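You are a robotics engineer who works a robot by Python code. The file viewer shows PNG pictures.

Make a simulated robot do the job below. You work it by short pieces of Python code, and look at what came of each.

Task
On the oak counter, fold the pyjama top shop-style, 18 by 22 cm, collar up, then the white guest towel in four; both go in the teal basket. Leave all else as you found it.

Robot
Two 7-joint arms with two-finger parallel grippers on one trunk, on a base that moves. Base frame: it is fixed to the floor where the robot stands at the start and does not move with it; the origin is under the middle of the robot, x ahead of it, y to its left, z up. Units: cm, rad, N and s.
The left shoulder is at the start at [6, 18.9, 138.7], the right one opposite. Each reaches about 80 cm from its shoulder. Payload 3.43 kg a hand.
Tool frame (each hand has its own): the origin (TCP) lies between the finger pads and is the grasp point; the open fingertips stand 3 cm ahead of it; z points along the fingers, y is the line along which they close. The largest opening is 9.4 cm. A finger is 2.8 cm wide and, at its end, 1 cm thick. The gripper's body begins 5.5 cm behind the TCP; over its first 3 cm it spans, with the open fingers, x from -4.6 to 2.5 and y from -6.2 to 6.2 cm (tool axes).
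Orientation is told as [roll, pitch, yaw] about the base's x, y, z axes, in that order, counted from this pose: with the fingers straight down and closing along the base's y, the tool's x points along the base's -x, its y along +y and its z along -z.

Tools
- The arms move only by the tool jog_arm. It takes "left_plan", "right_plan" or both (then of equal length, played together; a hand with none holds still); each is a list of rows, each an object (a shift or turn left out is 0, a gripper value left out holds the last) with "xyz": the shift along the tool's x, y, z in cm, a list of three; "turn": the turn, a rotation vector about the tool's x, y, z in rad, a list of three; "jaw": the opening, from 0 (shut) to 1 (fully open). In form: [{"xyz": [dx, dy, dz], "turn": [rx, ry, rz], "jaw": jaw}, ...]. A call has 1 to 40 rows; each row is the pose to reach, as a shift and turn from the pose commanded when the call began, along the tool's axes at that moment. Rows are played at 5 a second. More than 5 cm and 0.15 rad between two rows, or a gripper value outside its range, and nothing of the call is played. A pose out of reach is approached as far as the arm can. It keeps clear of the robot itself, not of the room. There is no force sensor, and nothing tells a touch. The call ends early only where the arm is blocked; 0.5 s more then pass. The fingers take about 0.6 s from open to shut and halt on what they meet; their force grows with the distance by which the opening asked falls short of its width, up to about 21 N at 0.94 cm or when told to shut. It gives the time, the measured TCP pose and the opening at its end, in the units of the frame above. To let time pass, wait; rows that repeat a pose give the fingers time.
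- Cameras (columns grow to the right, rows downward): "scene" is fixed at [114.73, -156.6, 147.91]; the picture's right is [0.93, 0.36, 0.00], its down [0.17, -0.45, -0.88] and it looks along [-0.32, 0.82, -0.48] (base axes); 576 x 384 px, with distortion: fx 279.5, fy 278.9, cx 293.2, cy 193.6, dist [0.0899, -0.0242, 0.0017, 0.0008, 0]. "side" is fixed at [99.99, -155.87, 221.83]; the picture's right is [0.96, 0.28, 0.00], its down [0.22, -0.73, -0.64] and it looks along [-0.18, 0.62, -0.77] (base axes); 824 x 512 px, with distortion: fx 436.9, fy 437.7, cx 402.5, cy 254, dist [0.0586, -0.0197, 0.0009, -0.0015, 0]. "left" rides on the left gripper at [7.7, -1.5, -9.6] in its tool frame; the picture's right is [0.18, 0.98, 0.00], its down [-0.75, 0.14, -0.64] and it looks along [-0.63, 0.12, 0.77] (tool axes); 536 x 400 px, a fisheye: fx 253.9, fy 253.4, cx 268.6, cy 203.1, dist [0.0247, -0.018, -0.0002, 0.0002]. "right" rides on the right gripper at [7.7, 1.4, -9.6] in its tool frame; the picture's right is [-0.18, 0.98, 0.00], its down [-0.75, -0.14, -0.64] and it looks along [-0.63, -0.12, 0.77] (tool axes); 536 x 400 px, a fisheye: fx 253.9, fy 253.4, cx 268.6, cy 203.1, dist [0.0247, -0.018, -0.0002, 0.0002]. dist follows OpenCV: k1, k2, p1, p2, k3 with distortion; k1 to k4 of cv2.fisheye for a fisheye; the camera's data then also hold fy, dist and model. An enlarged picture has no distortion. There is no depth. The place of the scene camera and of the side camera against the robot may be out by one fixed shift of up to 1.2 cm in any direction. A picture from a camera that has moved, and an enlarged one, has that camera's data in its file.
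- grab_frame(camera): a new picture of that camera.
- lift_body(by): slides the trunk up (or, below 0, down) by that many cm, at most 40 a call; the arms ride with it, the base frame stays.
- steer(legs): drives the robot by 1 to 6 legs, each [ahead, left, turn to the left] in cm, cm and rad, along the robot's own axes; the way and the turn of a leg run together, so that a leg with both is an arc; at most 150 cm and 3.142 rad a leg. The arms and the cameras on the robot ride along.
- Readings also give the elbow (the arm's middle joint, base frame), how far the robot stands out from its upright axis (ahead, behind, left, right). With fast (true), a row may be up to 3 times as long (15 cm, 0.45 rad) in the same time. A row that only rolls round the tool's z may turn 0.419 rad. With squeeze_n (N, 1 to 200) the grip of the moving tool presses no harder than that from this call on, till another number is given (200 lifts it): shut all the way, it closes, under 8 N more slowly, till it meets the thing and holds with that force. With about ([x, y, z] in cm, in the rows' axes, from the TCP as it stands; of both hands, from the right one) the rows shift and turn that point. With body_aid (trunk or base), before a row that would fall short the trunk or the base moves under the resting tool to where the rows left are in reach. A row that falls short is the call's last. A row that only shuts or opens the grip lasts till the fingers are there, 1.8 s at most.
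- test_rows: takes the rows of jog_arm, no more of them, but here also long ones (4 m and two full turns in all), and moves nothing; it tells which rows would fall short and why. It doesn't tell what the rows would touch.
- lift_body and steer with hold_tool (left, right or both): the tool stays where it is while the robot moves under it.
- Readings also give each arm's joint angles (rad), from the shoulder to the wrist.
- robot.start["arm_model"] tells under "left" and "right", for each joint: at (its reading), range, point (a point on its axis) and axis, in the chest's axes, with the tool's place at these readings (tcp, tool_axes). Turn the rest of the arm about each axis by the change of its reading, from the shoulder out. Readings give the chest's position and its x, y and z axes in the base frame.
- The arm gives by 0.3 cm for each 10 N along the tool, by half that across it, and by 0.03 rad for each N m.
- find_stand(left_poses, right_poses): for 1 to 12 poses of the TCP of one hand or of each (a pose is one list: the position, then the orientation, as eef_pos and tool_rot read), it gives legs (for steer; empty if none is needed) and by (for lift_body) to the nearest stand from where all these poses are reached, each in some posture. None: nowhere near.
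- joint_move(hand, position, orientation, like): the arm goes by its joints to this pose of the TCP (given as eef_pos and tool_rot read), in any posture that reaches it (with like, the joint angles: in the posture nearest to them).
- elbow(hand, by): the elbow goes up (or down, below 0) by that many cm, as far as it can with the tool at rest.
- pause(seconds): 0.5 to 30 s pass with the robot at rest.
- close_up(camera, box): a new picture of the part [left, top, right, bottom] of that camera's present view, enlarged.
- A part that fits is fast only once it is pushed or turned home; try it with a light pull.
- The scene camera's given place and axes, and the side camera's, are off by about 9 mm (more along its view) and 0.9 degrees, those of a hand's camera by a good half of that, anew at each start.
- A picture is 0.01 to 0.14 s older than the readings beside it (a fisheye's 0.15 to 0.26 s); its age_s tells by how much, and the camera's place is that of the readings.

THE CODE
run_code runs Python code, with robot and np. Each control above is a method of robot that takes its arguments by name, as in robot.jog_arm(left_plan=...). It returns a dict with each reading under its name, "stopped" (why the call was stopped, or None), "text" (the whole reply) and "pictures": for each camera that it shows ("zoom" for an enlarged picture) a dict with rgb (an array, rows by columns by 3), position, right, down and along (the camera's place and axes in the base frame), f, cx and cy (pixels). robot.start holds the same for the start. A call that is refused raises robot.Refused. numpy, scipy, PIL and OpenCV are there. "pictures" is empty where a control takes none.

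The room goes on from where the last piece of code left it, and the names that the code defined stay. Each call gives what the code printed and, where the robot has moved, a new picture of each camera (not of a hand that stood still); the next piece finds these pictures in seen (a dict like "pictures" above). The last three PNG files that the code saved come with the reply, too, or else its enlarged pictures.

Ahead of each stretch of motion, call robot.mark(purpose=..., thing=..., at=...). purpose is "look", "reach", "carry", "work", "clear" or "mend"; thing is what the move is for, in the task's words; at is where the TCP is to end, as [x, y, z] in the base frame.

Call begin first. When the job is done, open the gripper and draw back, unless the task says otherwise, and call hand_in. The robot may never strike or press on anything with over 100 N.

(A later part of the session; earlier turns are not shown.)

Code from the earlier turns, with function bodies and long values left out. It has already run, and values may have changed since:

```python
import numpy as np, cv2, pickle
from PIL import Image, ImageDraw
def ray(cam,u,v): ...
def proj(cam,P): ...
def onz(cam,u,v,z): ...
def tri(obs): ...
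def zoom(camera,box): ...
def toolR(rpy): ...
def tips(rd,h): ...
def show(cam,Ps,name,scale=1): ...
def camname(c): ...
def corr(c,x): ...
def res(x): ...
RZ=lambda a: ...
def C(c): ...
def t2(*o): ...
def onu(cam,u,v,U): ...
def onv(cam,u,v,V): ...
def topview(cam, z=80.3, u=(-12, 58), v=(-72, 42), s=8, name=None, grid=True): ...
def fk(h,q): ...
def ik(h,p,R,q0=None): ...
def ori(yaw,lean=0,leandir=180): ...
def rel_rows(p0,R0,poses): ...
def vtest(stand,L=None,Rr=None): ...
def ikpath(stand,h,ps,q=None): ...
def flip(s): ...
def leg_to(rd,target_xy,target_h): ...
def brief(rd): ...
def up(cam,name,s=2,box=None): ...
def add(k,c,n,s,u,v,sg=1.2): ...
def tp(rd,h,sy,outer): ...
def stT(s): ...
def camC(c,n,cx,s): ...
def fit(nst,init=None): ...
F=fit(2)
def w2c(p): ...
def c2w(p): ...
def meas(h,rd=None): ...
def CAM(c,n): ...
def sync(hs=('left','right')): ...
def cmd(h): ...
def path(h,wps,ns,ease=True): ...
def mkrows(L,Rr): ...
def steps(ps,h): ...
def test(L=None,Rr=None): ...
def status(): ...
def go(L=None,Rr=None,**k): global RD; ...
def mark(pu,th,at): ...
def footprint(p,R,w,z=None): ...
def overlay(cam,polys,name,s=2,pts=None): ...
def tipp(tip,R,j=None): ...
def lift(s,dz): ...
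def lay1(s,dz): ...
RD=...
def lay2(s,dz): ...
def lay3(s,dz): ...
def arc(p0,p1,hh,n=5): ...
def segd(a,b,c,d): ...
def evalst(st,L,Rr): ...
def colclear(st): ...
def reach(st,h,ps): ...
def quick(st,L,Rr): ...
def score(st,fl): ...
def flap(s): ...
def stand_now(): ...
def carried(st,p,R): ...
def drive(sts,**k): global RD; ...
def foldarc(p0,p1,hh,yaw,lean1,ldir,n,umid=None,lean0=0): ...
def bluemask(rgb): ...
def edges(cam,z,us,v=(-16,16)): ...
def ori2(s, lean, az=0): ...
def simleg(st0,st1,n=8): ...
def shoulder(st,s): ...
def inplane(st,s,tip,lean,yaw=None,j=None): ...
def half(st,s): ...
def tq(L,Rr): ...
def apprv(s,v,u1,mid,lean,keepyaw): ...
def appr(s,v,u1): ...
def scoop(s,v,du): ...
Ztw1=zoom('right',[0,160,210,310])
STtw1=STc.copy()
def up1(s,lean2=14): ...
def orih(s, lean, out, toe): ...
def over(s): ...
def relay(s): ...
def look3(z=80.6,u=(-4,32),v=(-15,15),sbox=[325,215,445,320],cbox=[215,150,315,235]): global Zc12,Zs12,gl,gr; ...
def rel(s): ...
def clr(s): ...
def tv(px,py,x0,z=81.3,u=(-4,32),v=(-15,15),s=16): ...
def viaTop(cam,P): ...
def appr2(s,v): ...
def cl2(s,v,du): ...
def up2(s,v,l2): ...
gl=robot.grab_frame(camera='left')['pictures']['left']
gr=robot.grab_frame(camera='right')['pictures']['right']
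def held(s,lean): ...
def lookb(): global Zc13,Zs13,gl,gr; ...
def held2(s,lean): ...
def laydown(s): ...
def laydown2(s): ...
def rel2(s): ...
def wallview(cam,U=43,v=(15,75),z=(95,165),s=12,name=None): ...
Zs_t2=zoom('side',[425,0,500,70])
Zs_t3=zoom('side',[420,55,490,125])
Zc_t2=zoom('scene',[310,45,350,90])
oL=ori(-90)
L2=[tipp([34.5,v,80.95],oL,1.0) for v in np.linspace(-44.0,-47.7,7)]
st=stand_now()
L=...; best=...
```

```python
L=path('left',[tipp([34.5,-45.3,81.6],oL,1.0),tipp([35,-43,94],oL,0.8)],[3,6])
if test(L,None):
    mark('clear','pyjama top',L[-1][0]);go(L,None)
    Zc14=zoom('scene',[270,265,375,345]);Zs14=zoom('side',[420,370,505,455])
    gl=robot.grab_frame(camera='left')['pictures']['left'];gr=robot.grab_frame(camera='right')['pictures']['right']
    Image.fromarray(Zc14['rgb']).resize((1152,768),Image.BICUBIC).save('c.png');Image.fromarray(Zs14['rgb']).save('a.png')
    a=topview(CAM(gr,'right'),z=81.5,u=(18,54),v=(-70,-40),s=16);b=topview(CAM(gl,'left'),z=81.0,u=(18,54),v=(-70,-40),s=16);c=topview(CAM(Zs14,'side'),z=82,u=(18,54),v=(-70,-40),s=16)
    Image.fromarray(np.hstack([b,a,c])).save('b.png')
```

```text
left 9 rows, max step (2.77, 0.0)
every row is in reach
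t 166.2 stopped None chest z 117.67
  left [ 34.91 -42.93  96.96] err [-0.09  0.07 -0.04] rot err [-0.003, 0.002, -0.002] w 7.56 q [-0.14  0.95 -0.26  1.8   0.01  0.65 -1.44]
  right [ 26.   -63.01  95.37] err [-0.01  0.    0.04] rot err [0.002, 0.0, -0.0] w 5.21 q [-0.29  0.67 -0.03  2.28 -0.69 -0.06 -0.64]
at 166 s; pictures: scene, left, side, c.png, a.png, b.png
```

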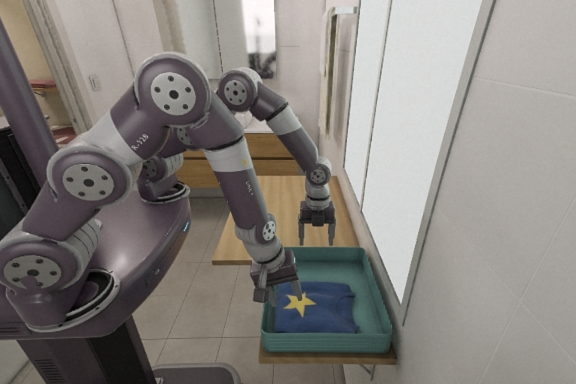

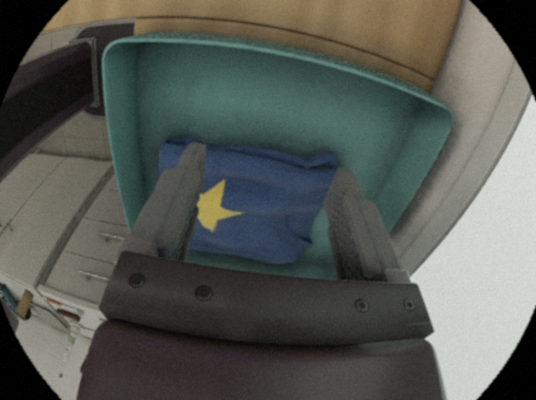

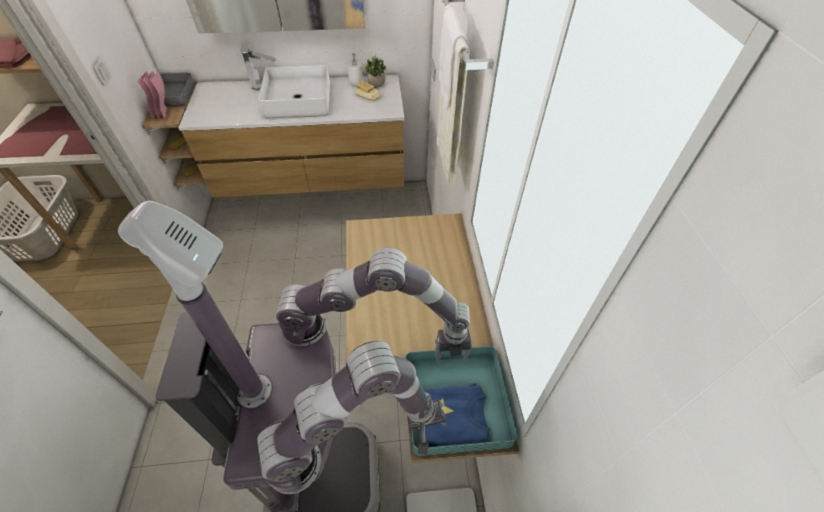

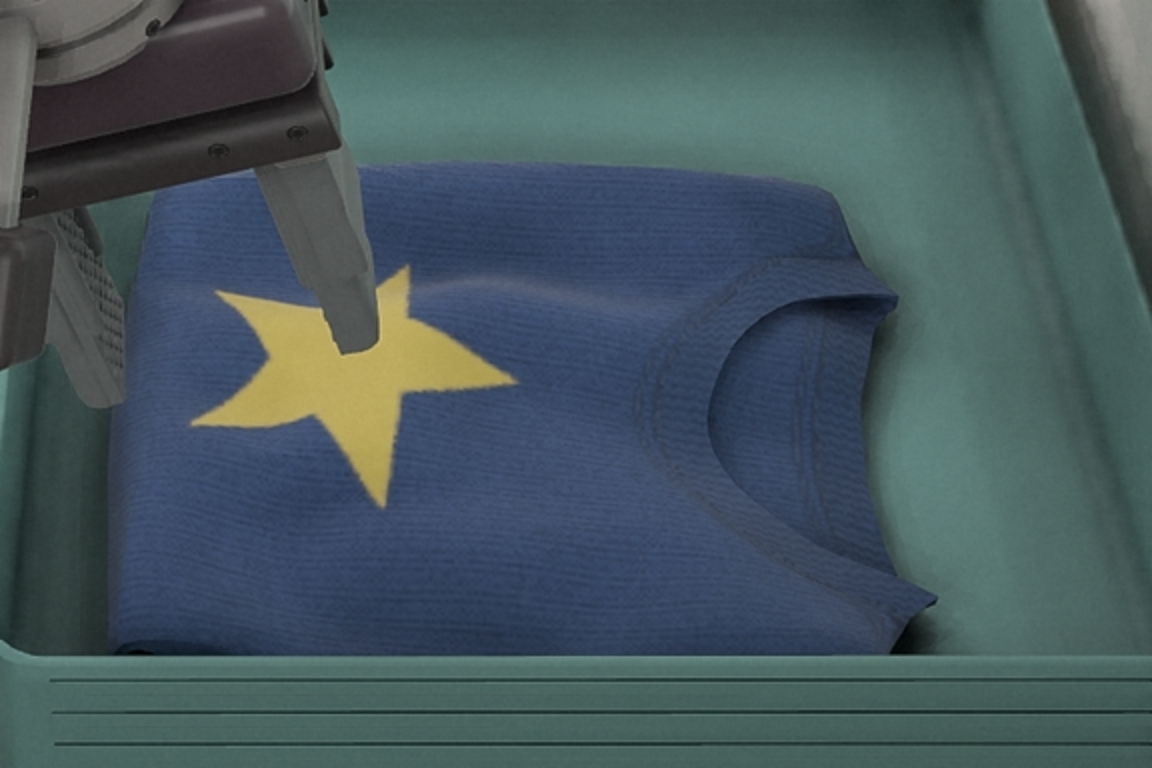

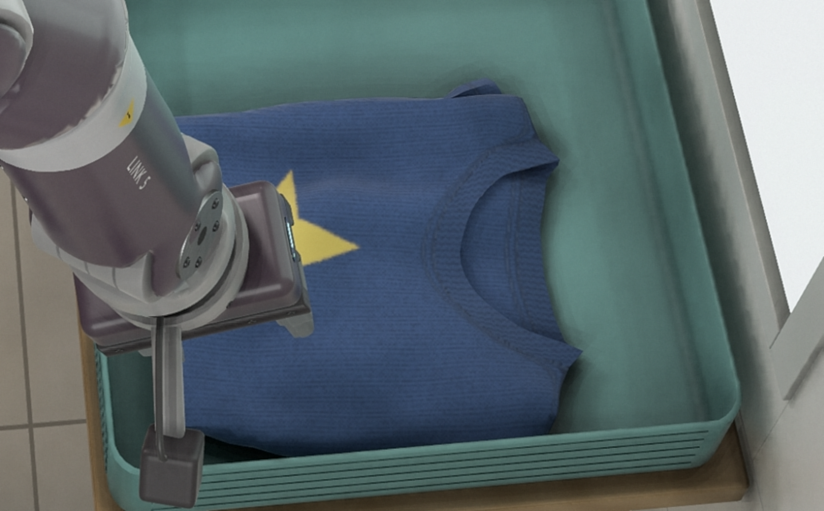

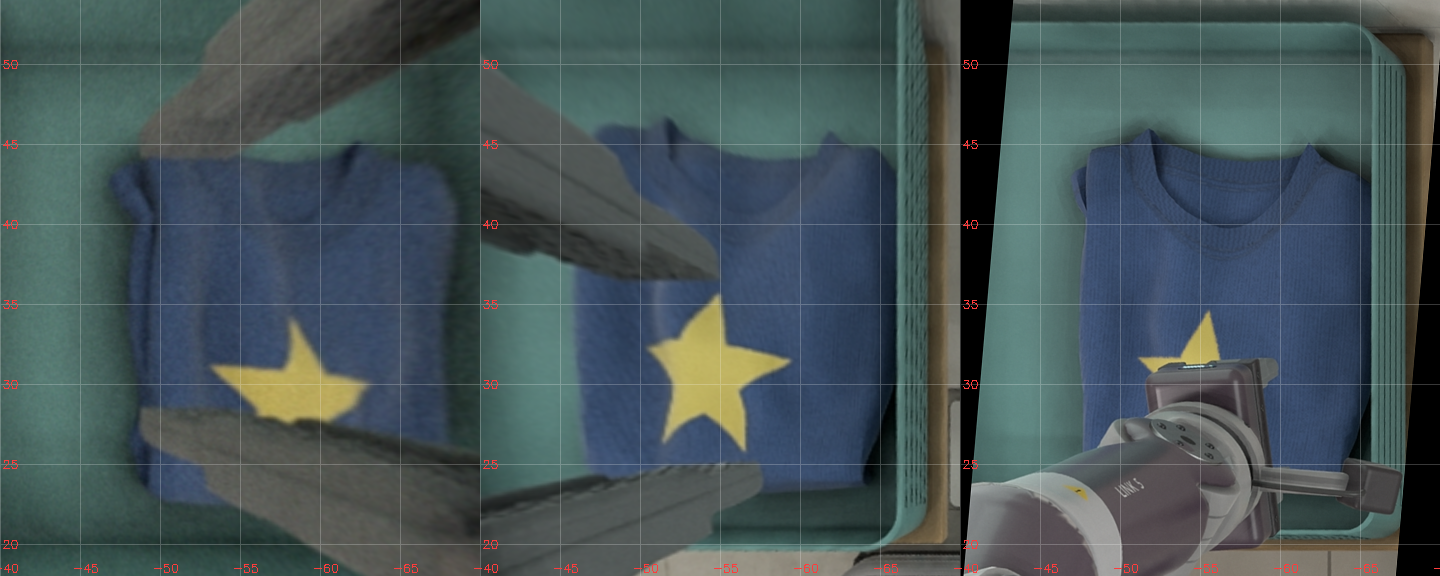

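```python
L=path('left',[tipp([41,-43.8,86],oL,0.3),tipp([42.7,-44.6,81.0],oL,0.15)],[4,3])+[tipp([42.7,v,80.85],oL,0.15) for v in np.linspace(-45.2,-48.0,5)]
L+=[tipp([42.7,-47.2,81.0],oL,0.15),tipp([42.6,-46,82],oL,0.15),tipp([42.3,-45,84.5],oL,0.2),tipp([41.5,-44.3,88],oL,0.3),tipp([40.5,-43.8,91.5],oL,0.4),tipp([39.8,-43.5,94],oL,0.45)]
if test(L,None):
    mark('mend','pyjama top',[42.7,-48,84]);go(L,None)
    Zc14=zoom('scene',[270,265,375,345]);Zs14=zoom('side',[420,370,505,455])
    gl=robot.grab_frame(camera='left')['pictures']['left'];gr=robot.grab_frame(camera='right')['pictures']['right']
    Image.fromarray(Zc14['rgb']).resize((1152,768),Image.BICUBIC).save('c.png');Image.fromarray(Zs14['rgb']).save('a.png')
    a=topview(CAM(gr,'right'),z=81.5,u=(18,54),v=(-70,-40),s=16);b=topview(CAM(gl,'left'),z=81.0,u=(18,54),v=(-70,-40),s=16);c=topview(CAM(Zs14,'side'),z=82,u=(18,54),v=(-70,-40),s=16)
    Image.fromarray(np.hstack([b,a,c])).save('b.png')
```

```text
left 18 rows, max step (3.67, 0.0)
every row is in reach
t 170.3 stopped None chest z 117.67
  left [ 39.78 -43.45  96.93] err [-0.02  0.05 -0.07] rot err [-0.005, 0.0, -0.0] w 4.23 q [-0.14  1.06 -0.24  1.51  0.01  0.8  -1.45]
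  right [ 26.   -63.01  95.36] err [-0.01  0.    0.03] rot err [0.002, 0.0, -0.0] w 5.21 q [-0.29  0.67 -0.03  2.28 -0.69 -0.06 -0.64]
at 170 s; pictures: scene, left, side, c.png, a.png, b.png
```

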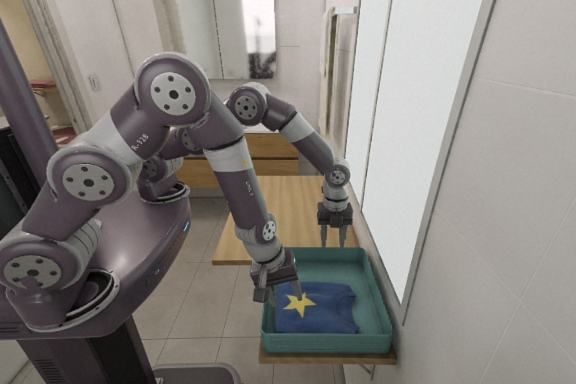

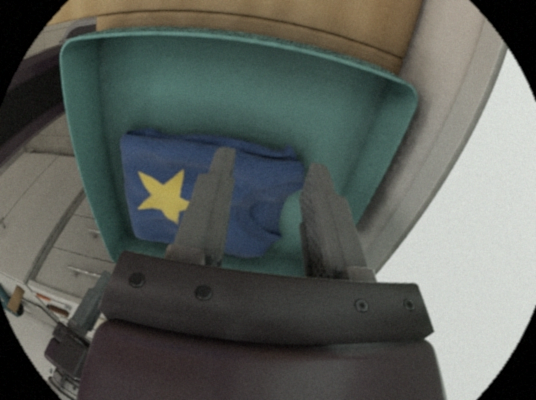

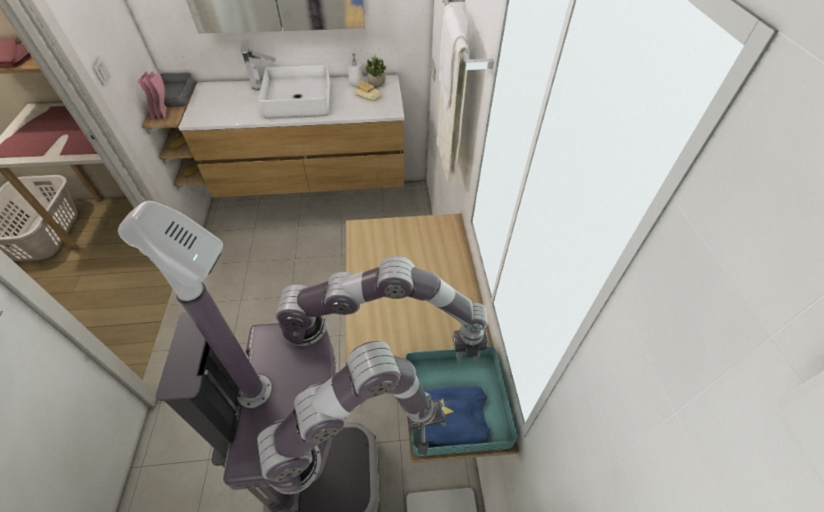

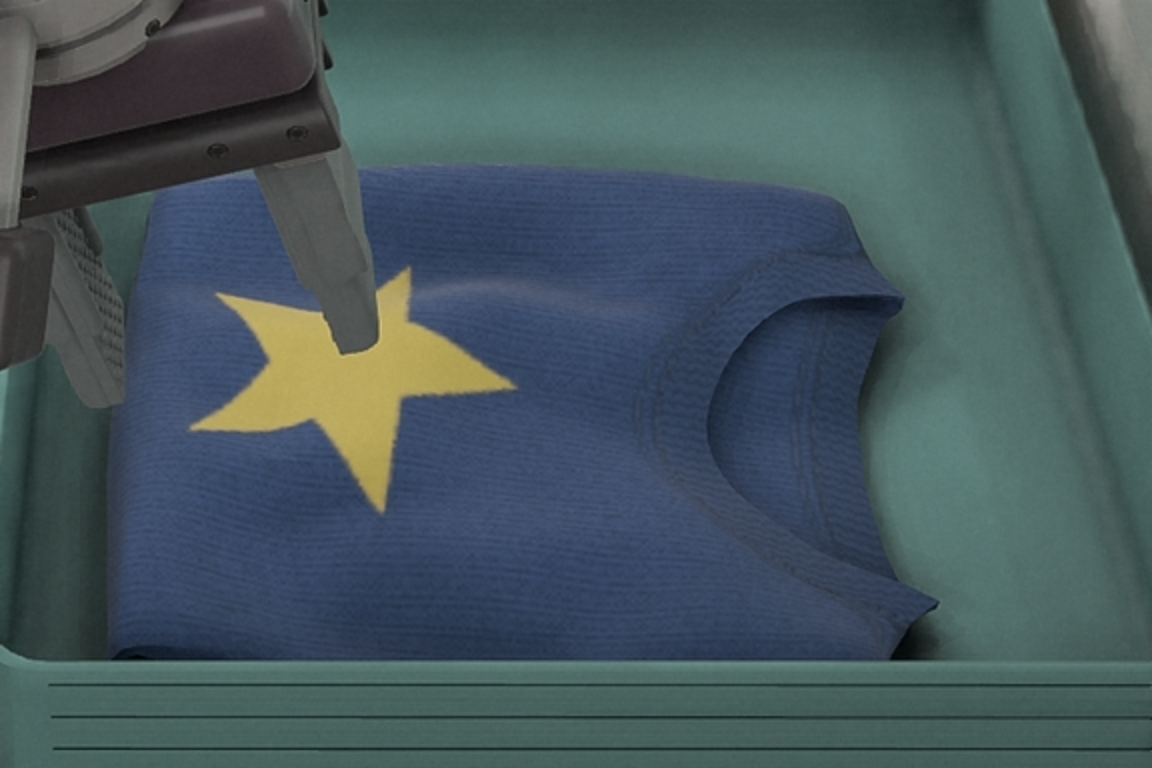

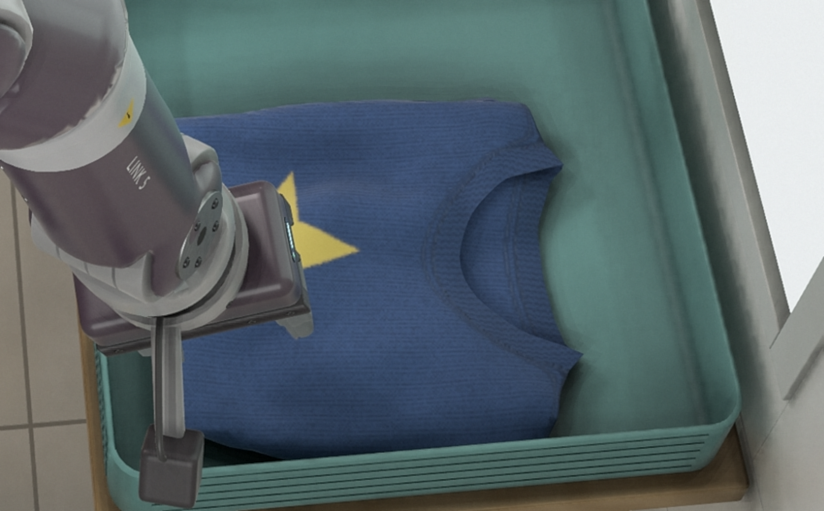

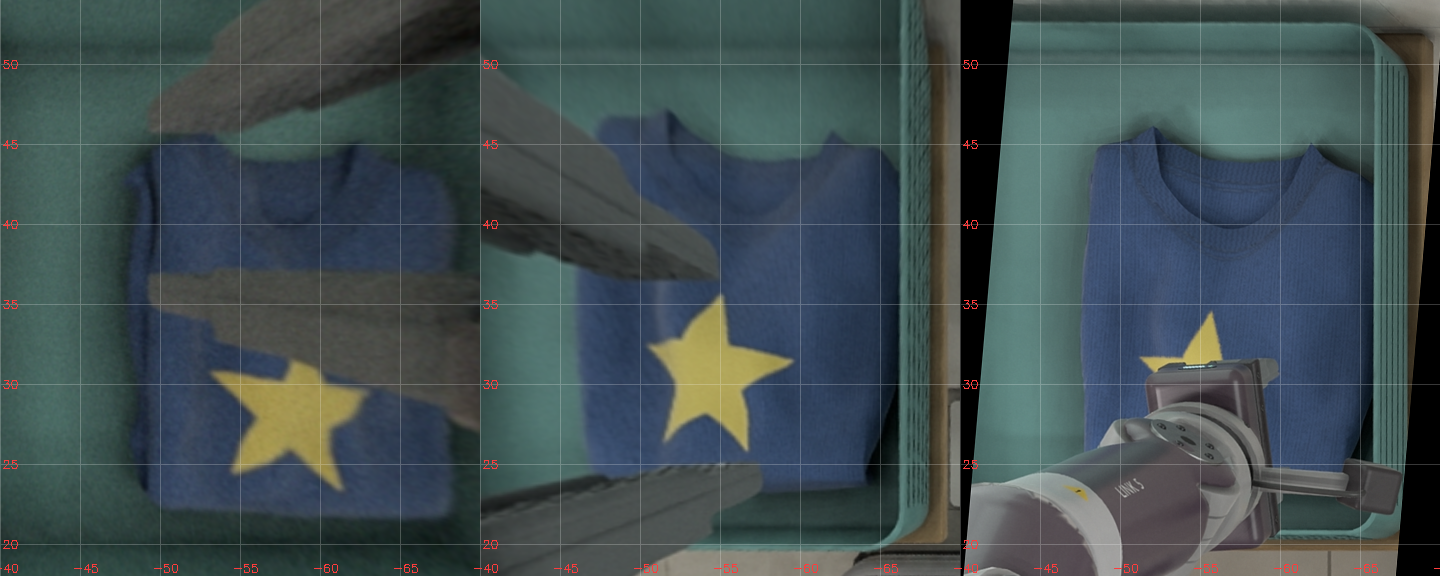

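```python
RS=(-25,47.5,0,117.6)
def rail(st,s):
    v=47.5+8.3*s
    return [inplane(st,s,[33,v,127],115),inplane(st,s,[39,v,127.5],145),tipp([43,v,129.5],ori2(s,157,6)),tipp([43,v,135],ori2(s,157,6)),inplane(st,s,[36,v,138],135),inplane(st,s,[28,v,144],105),inplane(st,s,[24,v,151],85)]
for q,e,P in ikpath(RS,'left',rail(RS,1),[-.3,.8,0.3,1.8,0,-1.3,-1.5]): print('  ',q,round(e,1),P[3],P[5])
RS2=(-25,47.5,0,141)
hi=lambda s:[inplane(RS2,s,[24,47.5+8.3*s,174.4],85),inplane(RS2,s,[24,47.5+8.3*s,183],75),inplane(RS2,s,[22,47.5+8.3*s,192],80),inplane(RS2,s,[22,47.5+8.3*s,192],65)]
for q,e,P in ikpath(RS2,'left',hi(1),[-.3,.2,0.3,1.8,0,-.3,-1.5]): print('  ',q,round(e,1),P[3],P[5])
sync();st=stand_now()
tl=carried(RS,*rail(RS,1)[0][:2]);tr=carried(RS,*rail(RS,-1)[0][:2]);print(tl[0],tr[0])
for a,b in((35,45),(40,50),(30,35)):
    L=path('left',[inplane(st,1,[38,-45,101],a,None,0.42),(tl[0],tl[1],0.42)],[6,11])
    Rr=path('right',[inplane(st,-1,[32,-63.5,100],b,None,0.42),(tr[0],tr[1],0.42)],[6,11])
    t=tq(L,Rr);print(steps(L,'left'),steps(Rr,'right'),t)
    if 'every' in t: break
```

```text
[-0.2   0.43  0.31  2.07  0.   -1.68 -1.57] 0.0 [  0.29  62.49 141.5 ] [ 12.13  60.05 117.06]
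   [-0.18  0.88  0.37  1.34  0.   -1.98 -1.57] 0.0 [  8.86  61.34 129.42] [ 25.75  58.22 108.24]
   [-0.18  1.21  0.16  0.91  0.03 -1.88 -1.63] 0.0 [ 11.5   60.87 122.9 ] [ 33.88  56.76 107.86]
   [-0.18  1.09  0.15  0.98  0.03 -1.82 -1.63] 0.0 [ 10.6   61.03 126.91] [ 33.88  56.76 113.36]
   [-0.19  0.47  0.29  1.74  0.   -1.71 -1.57] 0.0 [  1.07  62.57 140.96] [ 19.69  58.94 121.37]
   [-0.22 -0.14  0.11  2.16  0.   -0.82 -1.58] 0.0 [-18.29  66.31 149.32] [  5.86  60.78 137.91]
   [-0.25 -0.24 -0.11  1.9  -0.04  0.1  -1.53] 0.0 [-24.92  67.95 149.14] [  1.26  61.39 153.04]
   [-0.25 -0.28 -0.02  1.86 -0.04  0.11 -1.53] 0.0 [-24.9   67.95 172.44] [  1.26  61.39 176.44]
   [-0.25 -0.02 -0.19  1.29 -0.01  0.76 -1.57] 0.0 [-19.52  66.6  173.15] [  1.95  61.22 189.07]
   [-0.26  0.09 -0.21  0.91 -0.01  0.93 -1.57] 0.9 [-16.48  65.8  173.04] [ -0.57  61.63 194.79]
   [-0.26  0.06 -0.21  0.97 -0.    0.93 -1.57] 5.9 [-17.17  65.98 173.09] [ -0.33  61.58 194.09]
[ 39.46 -46.22 125.73] [ 39.56 -63.9  125.73]
(2.53, 0.127) (2.86, 0.111) every row is in reach
at 170 s; pictures: scene, side
```

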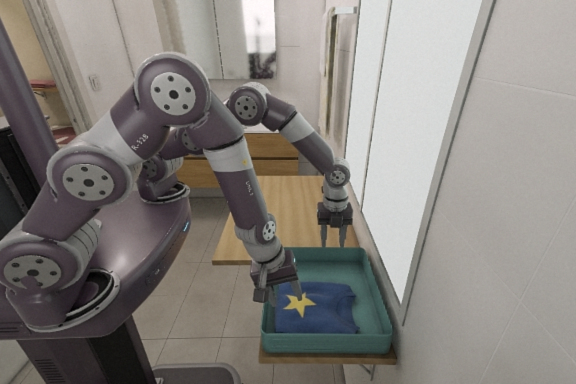

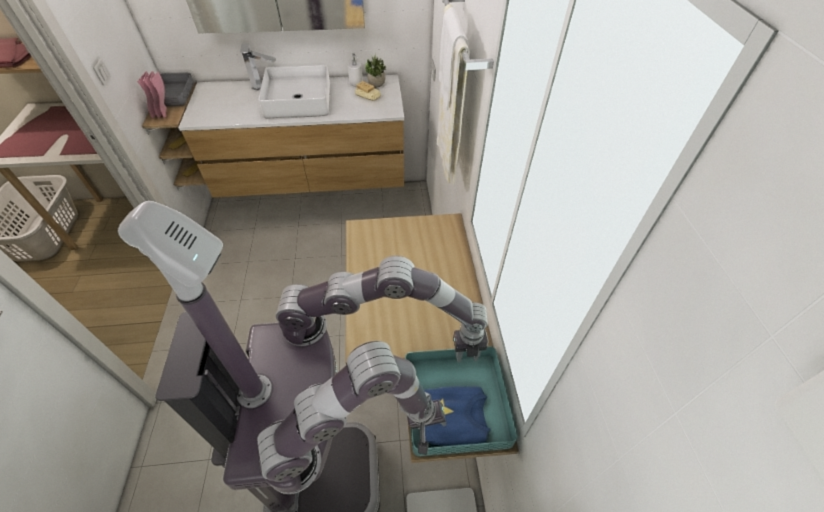

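```python
mark('reach','white guest towel',[42,55.8,132]);go(L,Rr);drive([RS])
S6={k:dict(v) for k,v in seen.items()}
gl=robot.grab_frame(camera='left')['pictures']['left'];gr=robot.grab_frame(camera='right')['pictures']['right']
a=wallview(CAM(gl,'left'),U=42.8,v=(25,70),z=(112,162),s=14);b=wallview(CAM(gr,'right'),U=42.8,v=(25,70),z=(112,162),s=14)
Image.fromarray(np.hstack([a,b])).save('b.png')
Zc15=zoom('scene',[290,30,365,125]);Zs15=zoom('side',[395,60,495,170])
```

```text
t 174.1 stopped None chest z 117.67
  left [ 39.46 -46.3  125.74] err [-0.01 -0.09  0.01] rot err [-0.001, 0.003, -0.001] w 4.03 q [-0.2   0.52  0.11  2.21 -0.01 -1.71 -1.57]
  right [ 39.65 -63.9  125.67] err [ 0.09  0.   -0.06] rot err [0.003, 0.003, -0.004] w 3.92 q [-0.21  0.22  0.65  1.88  0.02 -1.61 -1.58]
legs [[ -8.88 102.9   -0.01]] stand [-23.98  47.89  -0.65 117.66]
t 179.6 stopped None chest z 117.66
  left [ 31.27  55.98 125.72] err [-0.19 -0.13 -0.01] rot err [-0.001, 0.003, -0.005] w 4.03 q [-0.2   0.53  0.11  2.21 -0.01 -1.71 -1.57]
  right [ 31.07  38.44 125.64] err [-0.19  0.01 -0.09] rot err [0.002, 0.004, -0.008] w 3.92 q [-0.21  0.22  0.65  1.88  0.02 -1.61 -1.58]
at 180 s; pictures: scene, right, left, side, b.png
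```

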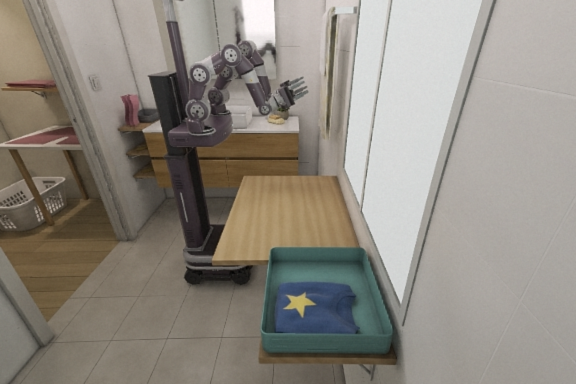

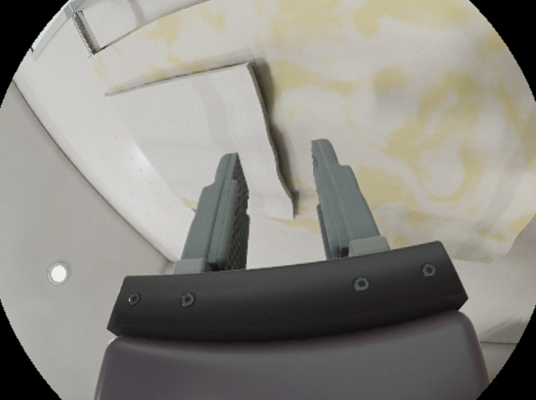

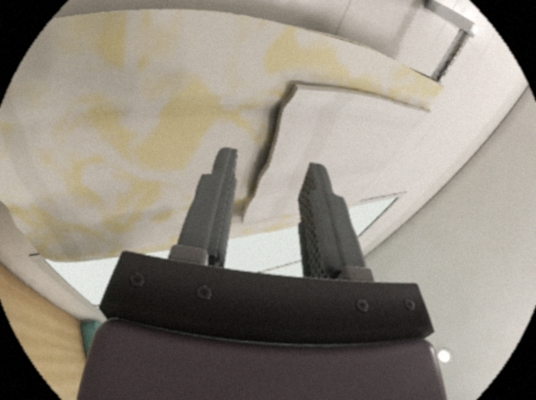

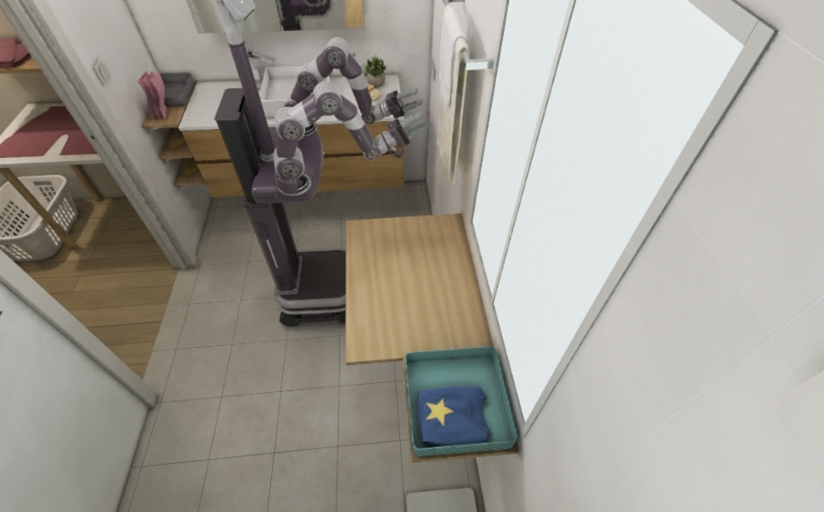

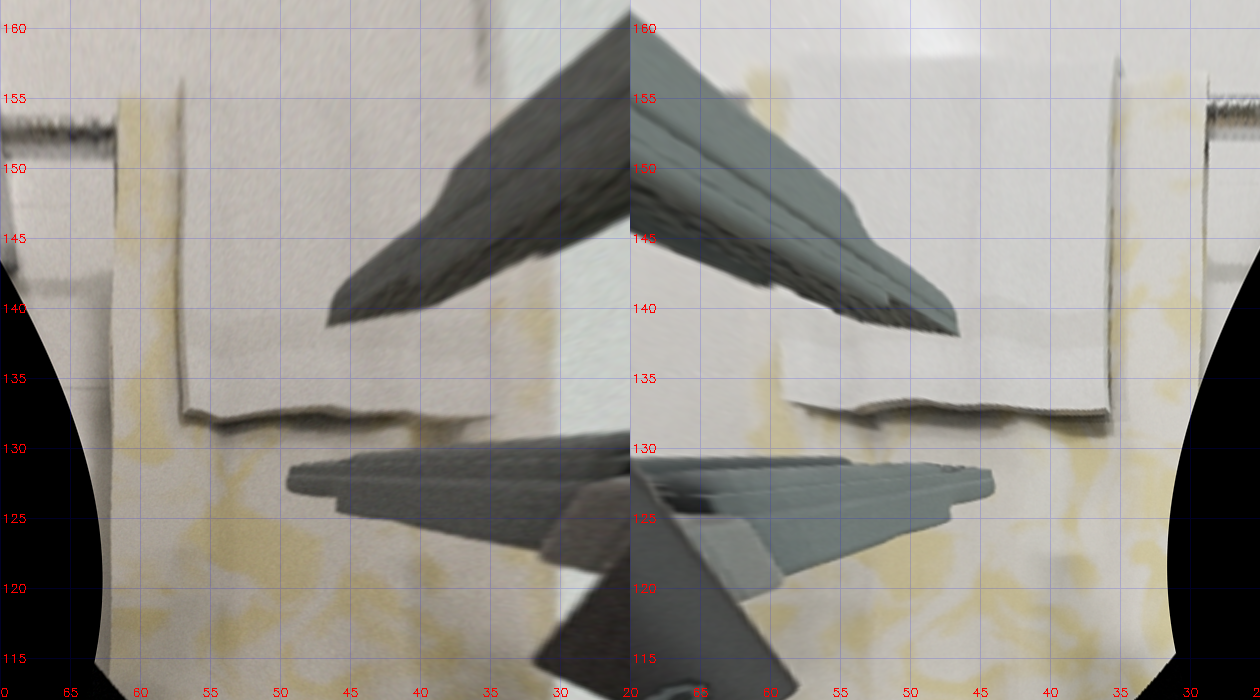

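```python
sync()
st=stand_now()
print(st)
status()
```

```text
[-23.98  47.89  -0.65 117.66]
t 179.6 stopped None chest z 117.66
  left [ 31.27  55.98 125.72] err [0. 0. 0.] rot err [0.0, 0.0, 0.0] w 4.03 q [-0.2   0.53  0.11  2.21 -0.01 -1.71 -1.57]
  right [ 31.07  38.44 125.64] err [0. 0. 0.] rot err [0.0, 0.0, 0.0] w 3.92 q [-0.21  0.22  0.65  1.88  0.02 -1.61 -1.58]
at 180 s; pictures: none, as the robot has not moved
```

```python
def gf(n):
    r=robot.grab_frame(camera=n); return r['pictures'][n]
gl=gf('left');gr=gf('right');gs=gf('side');gc=gf('scene')
a=np.hstack([gl['rgb'],gr['rgb']])
Image.fromarray(a).resize((2144,800),Image.LANCZOS).save('hands.png')
Image.fromarray(gs['rgb']).resize((1648,1024),Image.LANCZOS).save('side.png')
Image.fromarray(gc['rgb']).resize((1152,768),Image.LANCZOS).save('scene.png')
```

```text
at 180 s; pictures: side.png, scene.png
```

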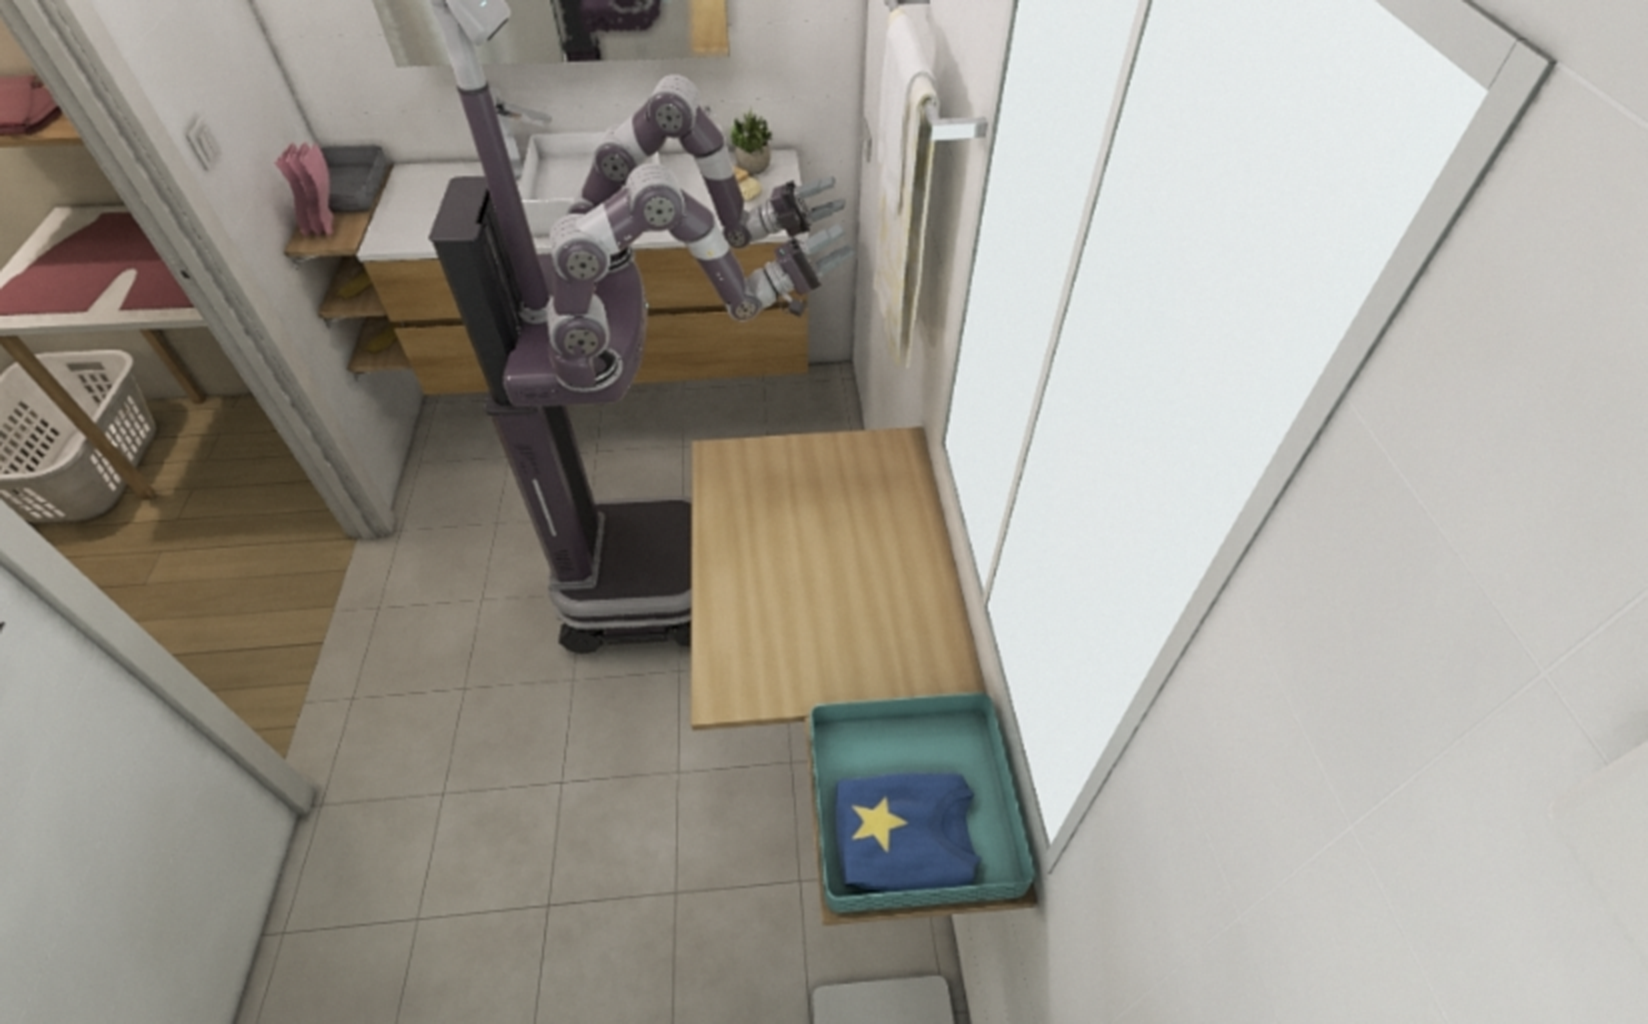

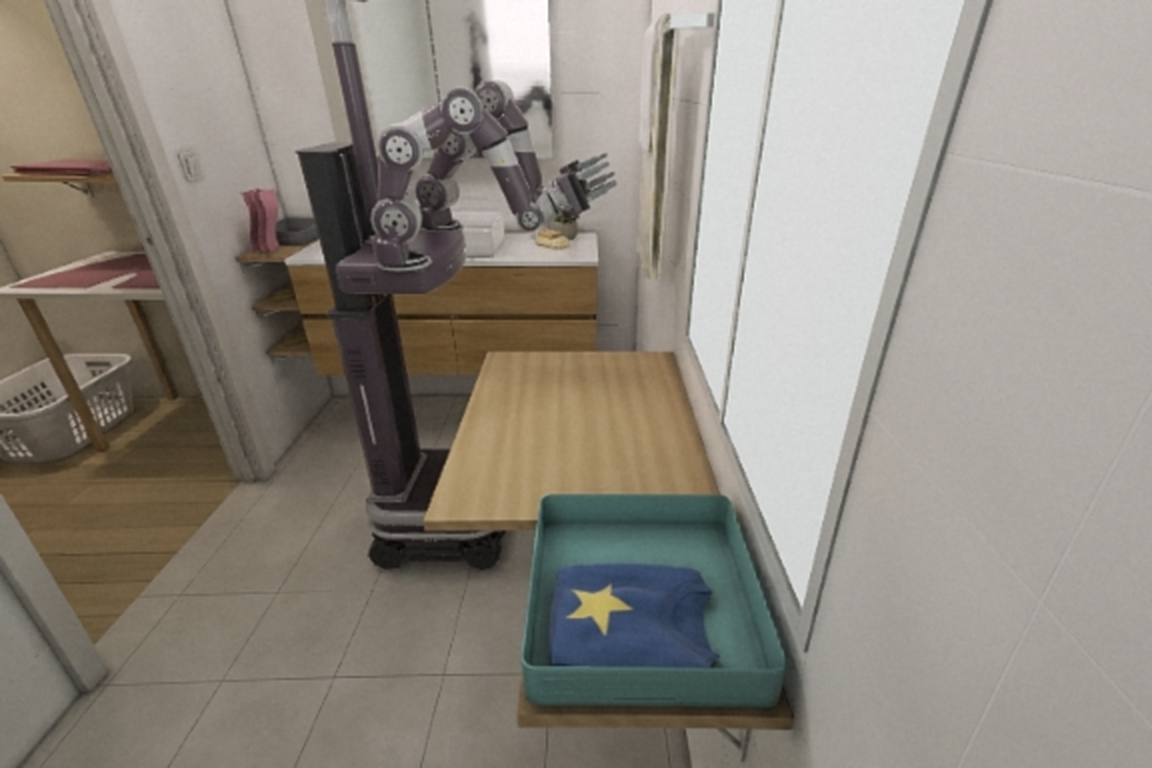

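View hands.png

```text
The path hands.png is not an absolute path, it should start with `/`. Maybe you meant /hands.png?
```

```python
import os
print(os.getcwd())
Image.fromarray(a).resize((2144,800),Image.LANCZOS).save('hands2.png')
```

```text
/workdir/runs/start0
at 180 s; pictures: none, as the robot has not moved
```

View /workdir/runs/start0/hands2.png

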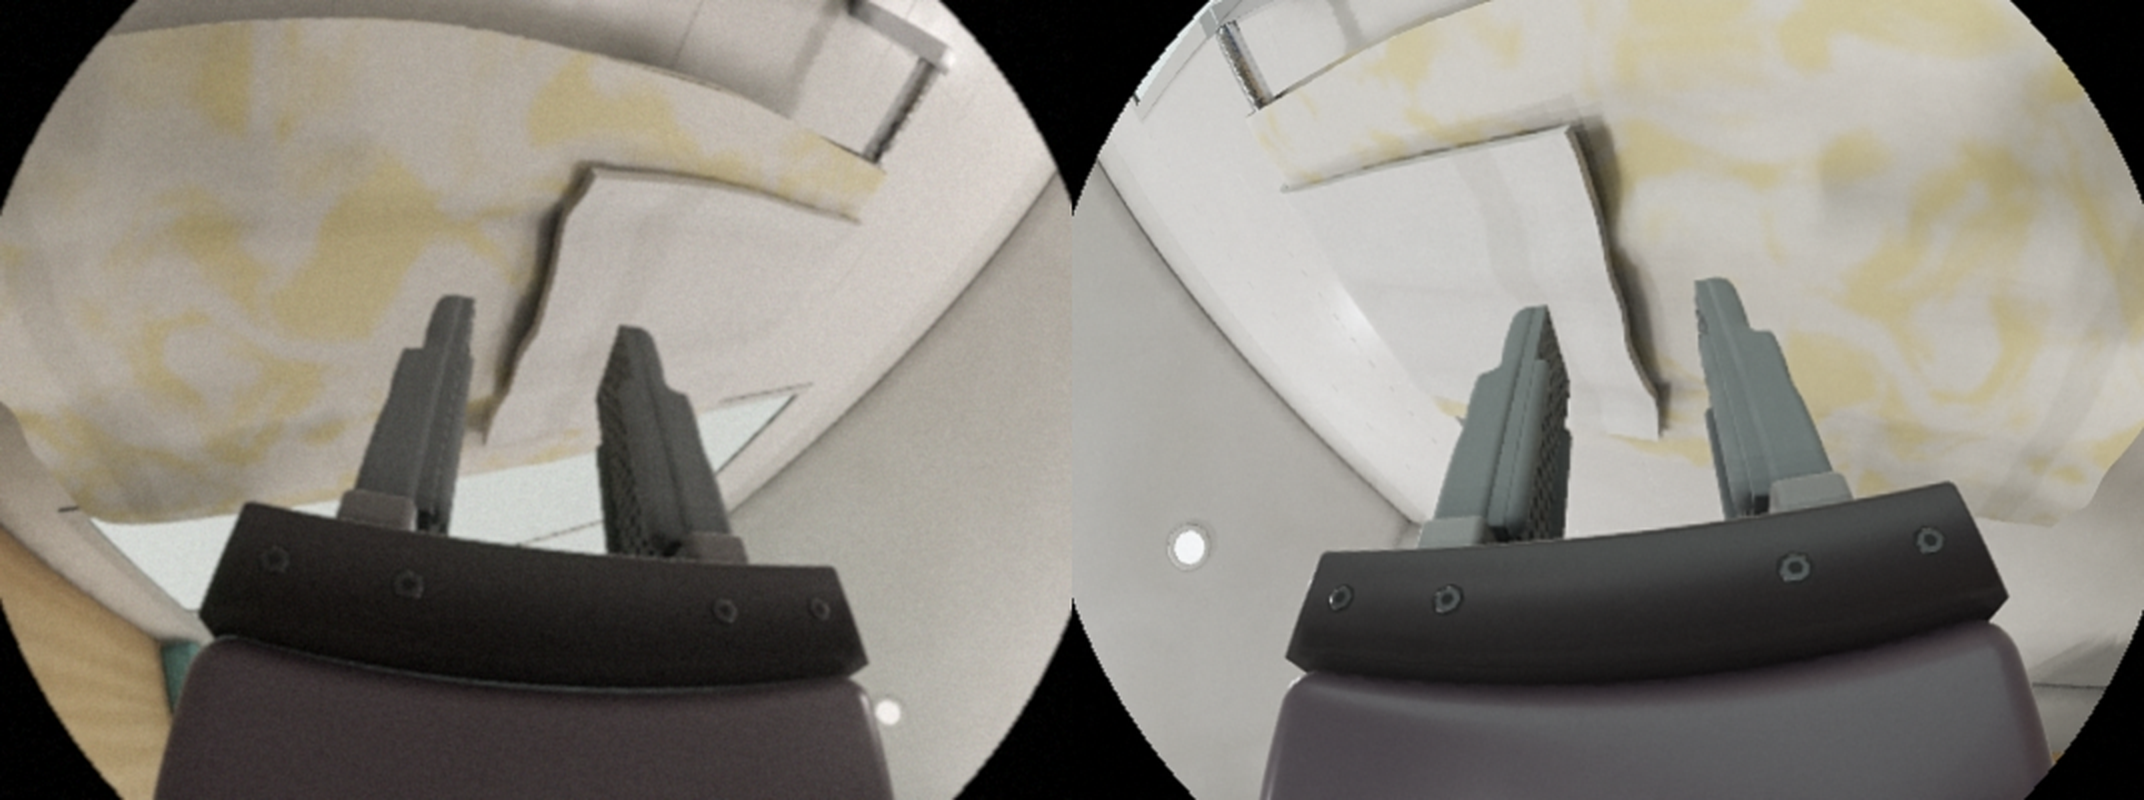

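```python
cl=CAM(gl,'left');cr=CAM(gr,'right')
print('left corner',tri([(cl,297,86),(cr,293,218)]))
print('right corner',tri([(cl,243.5,221),(cr,247,65)]))
zl=zoom('left',[210,50,350,240]);zr=zoom('right',[210,40,350,240])
Image.fromarray(zl['rgb']).save('zl.png');Image.fromarray(zr['rgb']).save('zr.png')
print(zl['rgb'].shape,zr['rgb'].shape)
```

```text
left corner (array([ 41.99,  57.06, 132.48]), [0.26, 0.26])
right corner (array([ 42.35,  35.83, 132.34]), [0.12, 0.12])
(536, 536, 3) (536, 536, 3)
at 180 s; pictures: zl.png, zr.png
```

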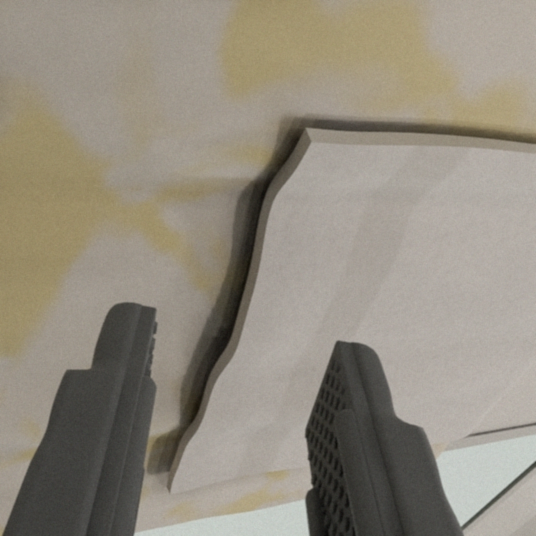

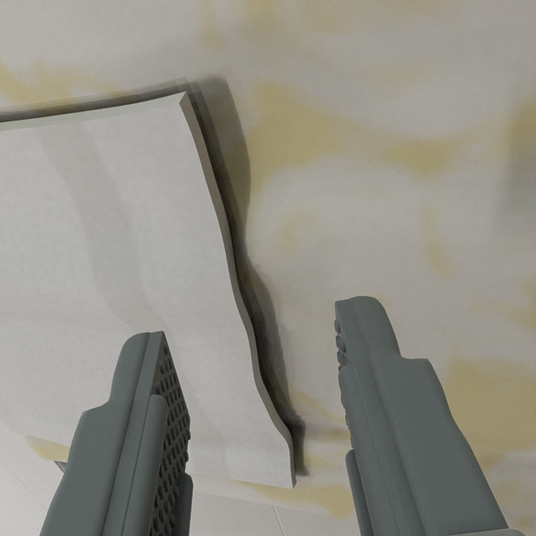

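```python
czl=CAM(zl,'left');czr=CAM(zr,'right')
print('left corner',tri([(czl,310,141),(czr,292,487)]))
print('right corner',tri([(czl,170,491),(czr,180,102)]))
hl=[(310,141),(292,172),(274,198),(265,235),(256,285),(238,345),(217,380),(200,425),(186,446),(170,491)]
hr=[(180,102),(192,145),(213,210),(226,265),(236,305),(250,345),(255,385),(275,425),(288,445),(292,487)]
hr_d=np.array([np.interp(np.linspace(0,9,200),range(10),np.array(hr)[:,i]) for i in range(2)]).T
for p in hl:
    best=min(((tri([(czl,*p),(czr,*q)]),q) for q in hr_d),key=lambda t:t[0][1][0]+0.0)
    print(p,best[0][0].round(2),best[0][1],best[1].round(0))
print(cl['position'],cr['position'])
```

```text
left corner (array([ 41.62,  57.01, 132.32]), [0.19, 0.19])
right corner (array([ 42.03,  35.8 , 132.16]), [0.14, 0.14])
(310, 141) [ 44.42  55.64 134.07] [0.0, 0.0] [279. 432.]
(292, 172) [ 52.59  49.72 139.5 ] [0.0, 0.0] [227. 268.]
(274, 198) [ 59.88  43.51 143.9 ] [0.0, 0.0] [186. 123.]
(265, 235) [ 52.02  46.08 138.87] [0.0, 0.0] [216. 222.]
(256, 285) [ 46.38  47.22 135.53] [0.0, 0.0] [234. 299.]
(238, 345) [ 42.32  47.29 132.9 ] [0.0, 0.0] [251. 355.]
(217, 380) [ 44.56  42.37 134.09] [0.0, 0.0] [219. 237.]
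(200, 425) [ 43.09  40.54 133.05] [0.0, 0.0] [215. 217.]
(186, 446) [ 44.42  36.66 133.73] [0.12, 0.12] [180. 102.]
(170, 491) [ 42.03  35.8  132.16] [0.14, 0.14] [180. 102.]
[ 25.09  65.44 120.34] [ 24.16  29.49 120.78]
at 180 s; pictures: none, as the robot has not moved
```

```python
vc=46.4
def wp_app(s):
    v=vc+8.3*s
    return [inplane(st,s,[38.8,v,127.6],143,j=0.46), tipp([42.5,v,129.6],ori2(s,157,6),0.48)]
L=path('left',wp_app(1),[5,4]);Rr=path('right',wp_app(-1),[5,4])
test(L,Rr)
for h,ps in(('left',L),('right',Rr)):
    q=np.array(RD[h+'_joints']) if h+'_joints' in RD else None
    for o in ikpath(st,h,ps,q): print(h,np.round(o[0],2),np.round(o[1],3),o[2].round(1))
print([k for k in RD.keys()])
print(robot.start['arm_model']['left'].keys() if isinstance(robot.start['arm_model']['left'],dict) else '')
```

```text
left 9 rows, max step (1.41, 0.098)
right 9 rows, max step (1.41, 0.098)
every row is in reach
left [-0.31 -0.28  1.63  0.82 -2.83  0.93  1.37] 7.001 [[-17.9  66.8 107.7]
 [-17.9  66.8 117.7]
 [-22.1  68.2 132.9]
 [ -6.7  63.1 133.1]
 [  1.9  60.1 131.2]
 [ 16.4  55.3 120.9]
 [ 23.   54.8 122.9]]
left [-0.31 -0.28  1.63  0.8  -2.83  0.93  1.37] 7.869 [[-17.9  66.8 107.7]
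 [-17.9  66.8 117.7]
 [-22.1  68.2 132.9]
 [ -6.7  63.1 133.1]
 [  2.   60.2 131.3]
 [ 16.6  55.3 121.3]
 [ 23.2  54.9 123.5]]
left [-0.31 -0.25  1.63  0.75 -2.83  0.93  1.37] 9.088 [[-17.9  66.8 107.7]
 [-17.9  66.8 117.7]
 [-21.6  68.1 133.1]
 [ -6.2  63.  132.7]
 [  2.5  60.1 131.2]
 [ 17.4  55.2 121.5]
 [ 24.   54.8 123.9]]
left [-0.3  -0.02  1.63  0.44 -2.83  0.93  1.37] 10.266 [[-17.9  66.8 107.7]
 [-17.9  66.8 117.7]
 [-18.2  66.9 133.6]
 [ -3.2  62.1 129.5]
 [  5.6  59.3 128.7]
 [ 21.2  54.3 120.3]
 [ 27.6  54.  123.2]]
left [-0.29  0.25  1.63  0.06 -2.83  0.93  1.37] 10.846 [[-17.9  66.8 107.7]
 [-17.9  66.8 117.7]
 [-14.2  65.6 133.1]
 [ -0.7  61.4 125. ]
 [  8.2  58.6 125.1]
 [ 24.6  53.5 118.5]
 [ 30.6  53.4 122. ]]
left [-0.29  0.24  1.63  0.06 -2.83  0.93  1.35] 11.093 [[-17.9  66.8 107.7]
 [-17.9  66.8 117.7]
 [-14.2  65.7 133.1]
 [ -0.7  61.5 125.1]
 [  8.2  58.8 125.3]
 [ 24.6  53.7 118.8]
 [ 30.7  53.7 122.3]]
left [-0.28  0.23  1.63  0.06 -2.83  0.93  1.34] 11.49 [[-17.9  66.8 107.7]
 [-17.9  66.8 117.7]
 [-14.4  65.8 133.1]
 [ -0.8  61.6 125.3]
 [  8.2  58.9 125.6]
 [ 24.7  53.9 119.2]
 [ 30.7  53.9 122.8]]
left [-0.28  0.22  1.63  0.06 -2.83  0.93  1.33] 12.148 [[-17.9  66.8 107.7]
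 [-17.9  66.8 117.7]
 [-14.5  65.8 133.2]
 [ -0.8  61.7 125.5]
 [  8.1  59.1 125.9]
 [ 24.7  54.1 119.7]
 [ 30.7  54.1 123.3]]
left [-0.27  0.21  1.63  0.06 -2.83  0.93  1.31] 13.059 [[-17.9  66.8 107.7]
 [-17.9  66.8 117.7]
 [-14.7  65.9 133.2]
 [ -0.9  61.8 125.7]
 [  8.1  59.2 126.1]
 [ 24.7  54.3 120.1]
 [ 30.7  54.3 123.8]]
right [-0.2   0.33  0.64  1.8   0.01 -1.72 -1.57] 0.001 [[-18.3  29.  107.7]
 [-18.3  29.  117.7]
 [-13.3  30.  132.8]
 [  1.4  32.8 139. ]
 [  7.7  34.  132.2]
 [ 14.4  35.2 115.1]
 [ 20.4  36.3 118.7]]
right [-0.19  0.42  0.64  1.69  0.   -1.81 -1.57] 0.0 [[-18.3  29.  107.7]
 [-18.3  29.  117.7]
 [-11.9  30.2 132.2]
 [  3.3  32.9 137. ]
 [  9.7  34.1 130.3]
 [ 16.7  35.3 113.3]
 [ 22.2  36.3 117.5]]
right [-0.18  0.52  0.62  1.57  0.   -1.88 -1.57] 0.0 [[-18.3  29.  107.7]
 [-18.3  29.  117.7]
 [-10.5  30.4 131.5]
 [  5.2  33.1 134.9]
 [ 11.8  34.2 128.4]
 [ 19.3  35.4 111.7]
 [ 24.4  36.3 116.3]]
right [-0.17  0.63  0.59  1.45 -0.   -1.93 -1.57] 0.0 [[-18.3  29.  107.7]
 [-18.3  29.  117.7]
 [ -9.   30.6 130.5]
 [  6.9  33.1 132.7]
 [ 13.8  34.3 126.5]
 [ 22.1  35.6 110.2]
 [ 26.7  36.4 115.3]]
right [-0.17  0.74  0.55  1.32 -0.   -1.96 -1.57] 0.0 [[-18.3  29.  107.7]
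 [-18.3  29.  117.7]
 [ -7.7  30.7 129.4]
 [  8.3  33.3 130.4]
 [ 15.6  34.4 124.7]
 [ 24.8  35.9 108.8]
 [ 29.   36.5 114.4]]
right [-0.17  0.83  0.51  1.21  0.01 -1.96 -1.58] 0.0 [[-18.3  29.  107.7]
 [-18.3  29.  117.7]
 [ -6.8  30.9 128.5]
 [  9.3  33.4 128.8]
 [ 16.9  34.6 123.6]
 [ 27.1  36.2 108.3]
 [ 30.9  36.7 114.2]]
right [-0.17  0.91  0.46  1.11  0.01 -1.95 -1.59] 0.0 [[-18.3  29.  107.7]
 [-18.3  29.  117.7]
 [ -5.9  31.  127.4]
 [ 10.2  33.5 127.3]
 [ 18.2  34.7 122.6]
 [ 29.4  36.5 108.2]
 [ 32.9  37.  114.2]]
right [-0.17  1.    0.4   1.    0.02 -1.93 -1.6 ] 0.0 [[-18.3  29.  107.7]
 [-18.3  29.  117.7]
 [ -5.1  31.1 126.3]
 [ 10.9  33.6 125.6]
 [ 19.3  34.9 121.6]
 [ 31.6  36.8 108.1]
 [ 34.7  37.2 114.4]]
right [-0.17  1.08  0.34  0.9   0.02 -1.93 -1.61] 0.0 [[-18.3  29.  107.7]
 [-18.3  29.  117.7]
 [ -4.4  31.2 125.2]
 [ 11.6  33.7 124. ]
 [ 20.1  35.1 120.6]
 [ 33.4  37.1 108. ]
 [ 36.1  37.4 114.4]]
['stopped', 'text', 'clock', 'left_eef_pos', 'left_tool_rot', 'left_grip_width', 'left_joint angles', 'left_elbow', 'right_eef_pos', 'right_tool_rot', 'right_grip_width', 'right_joint angles', 'right_elbow', 'trunk travel left (down, up)', 'robot x, y, heading', 'stands out', 'chest position', 'chest axes', 'pictures']
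dict_keys(['at', 'range', 'point', 'axis', 'slides', 'tcp', 'tool_axes'])
at 180 s; pictures: scene, side
```

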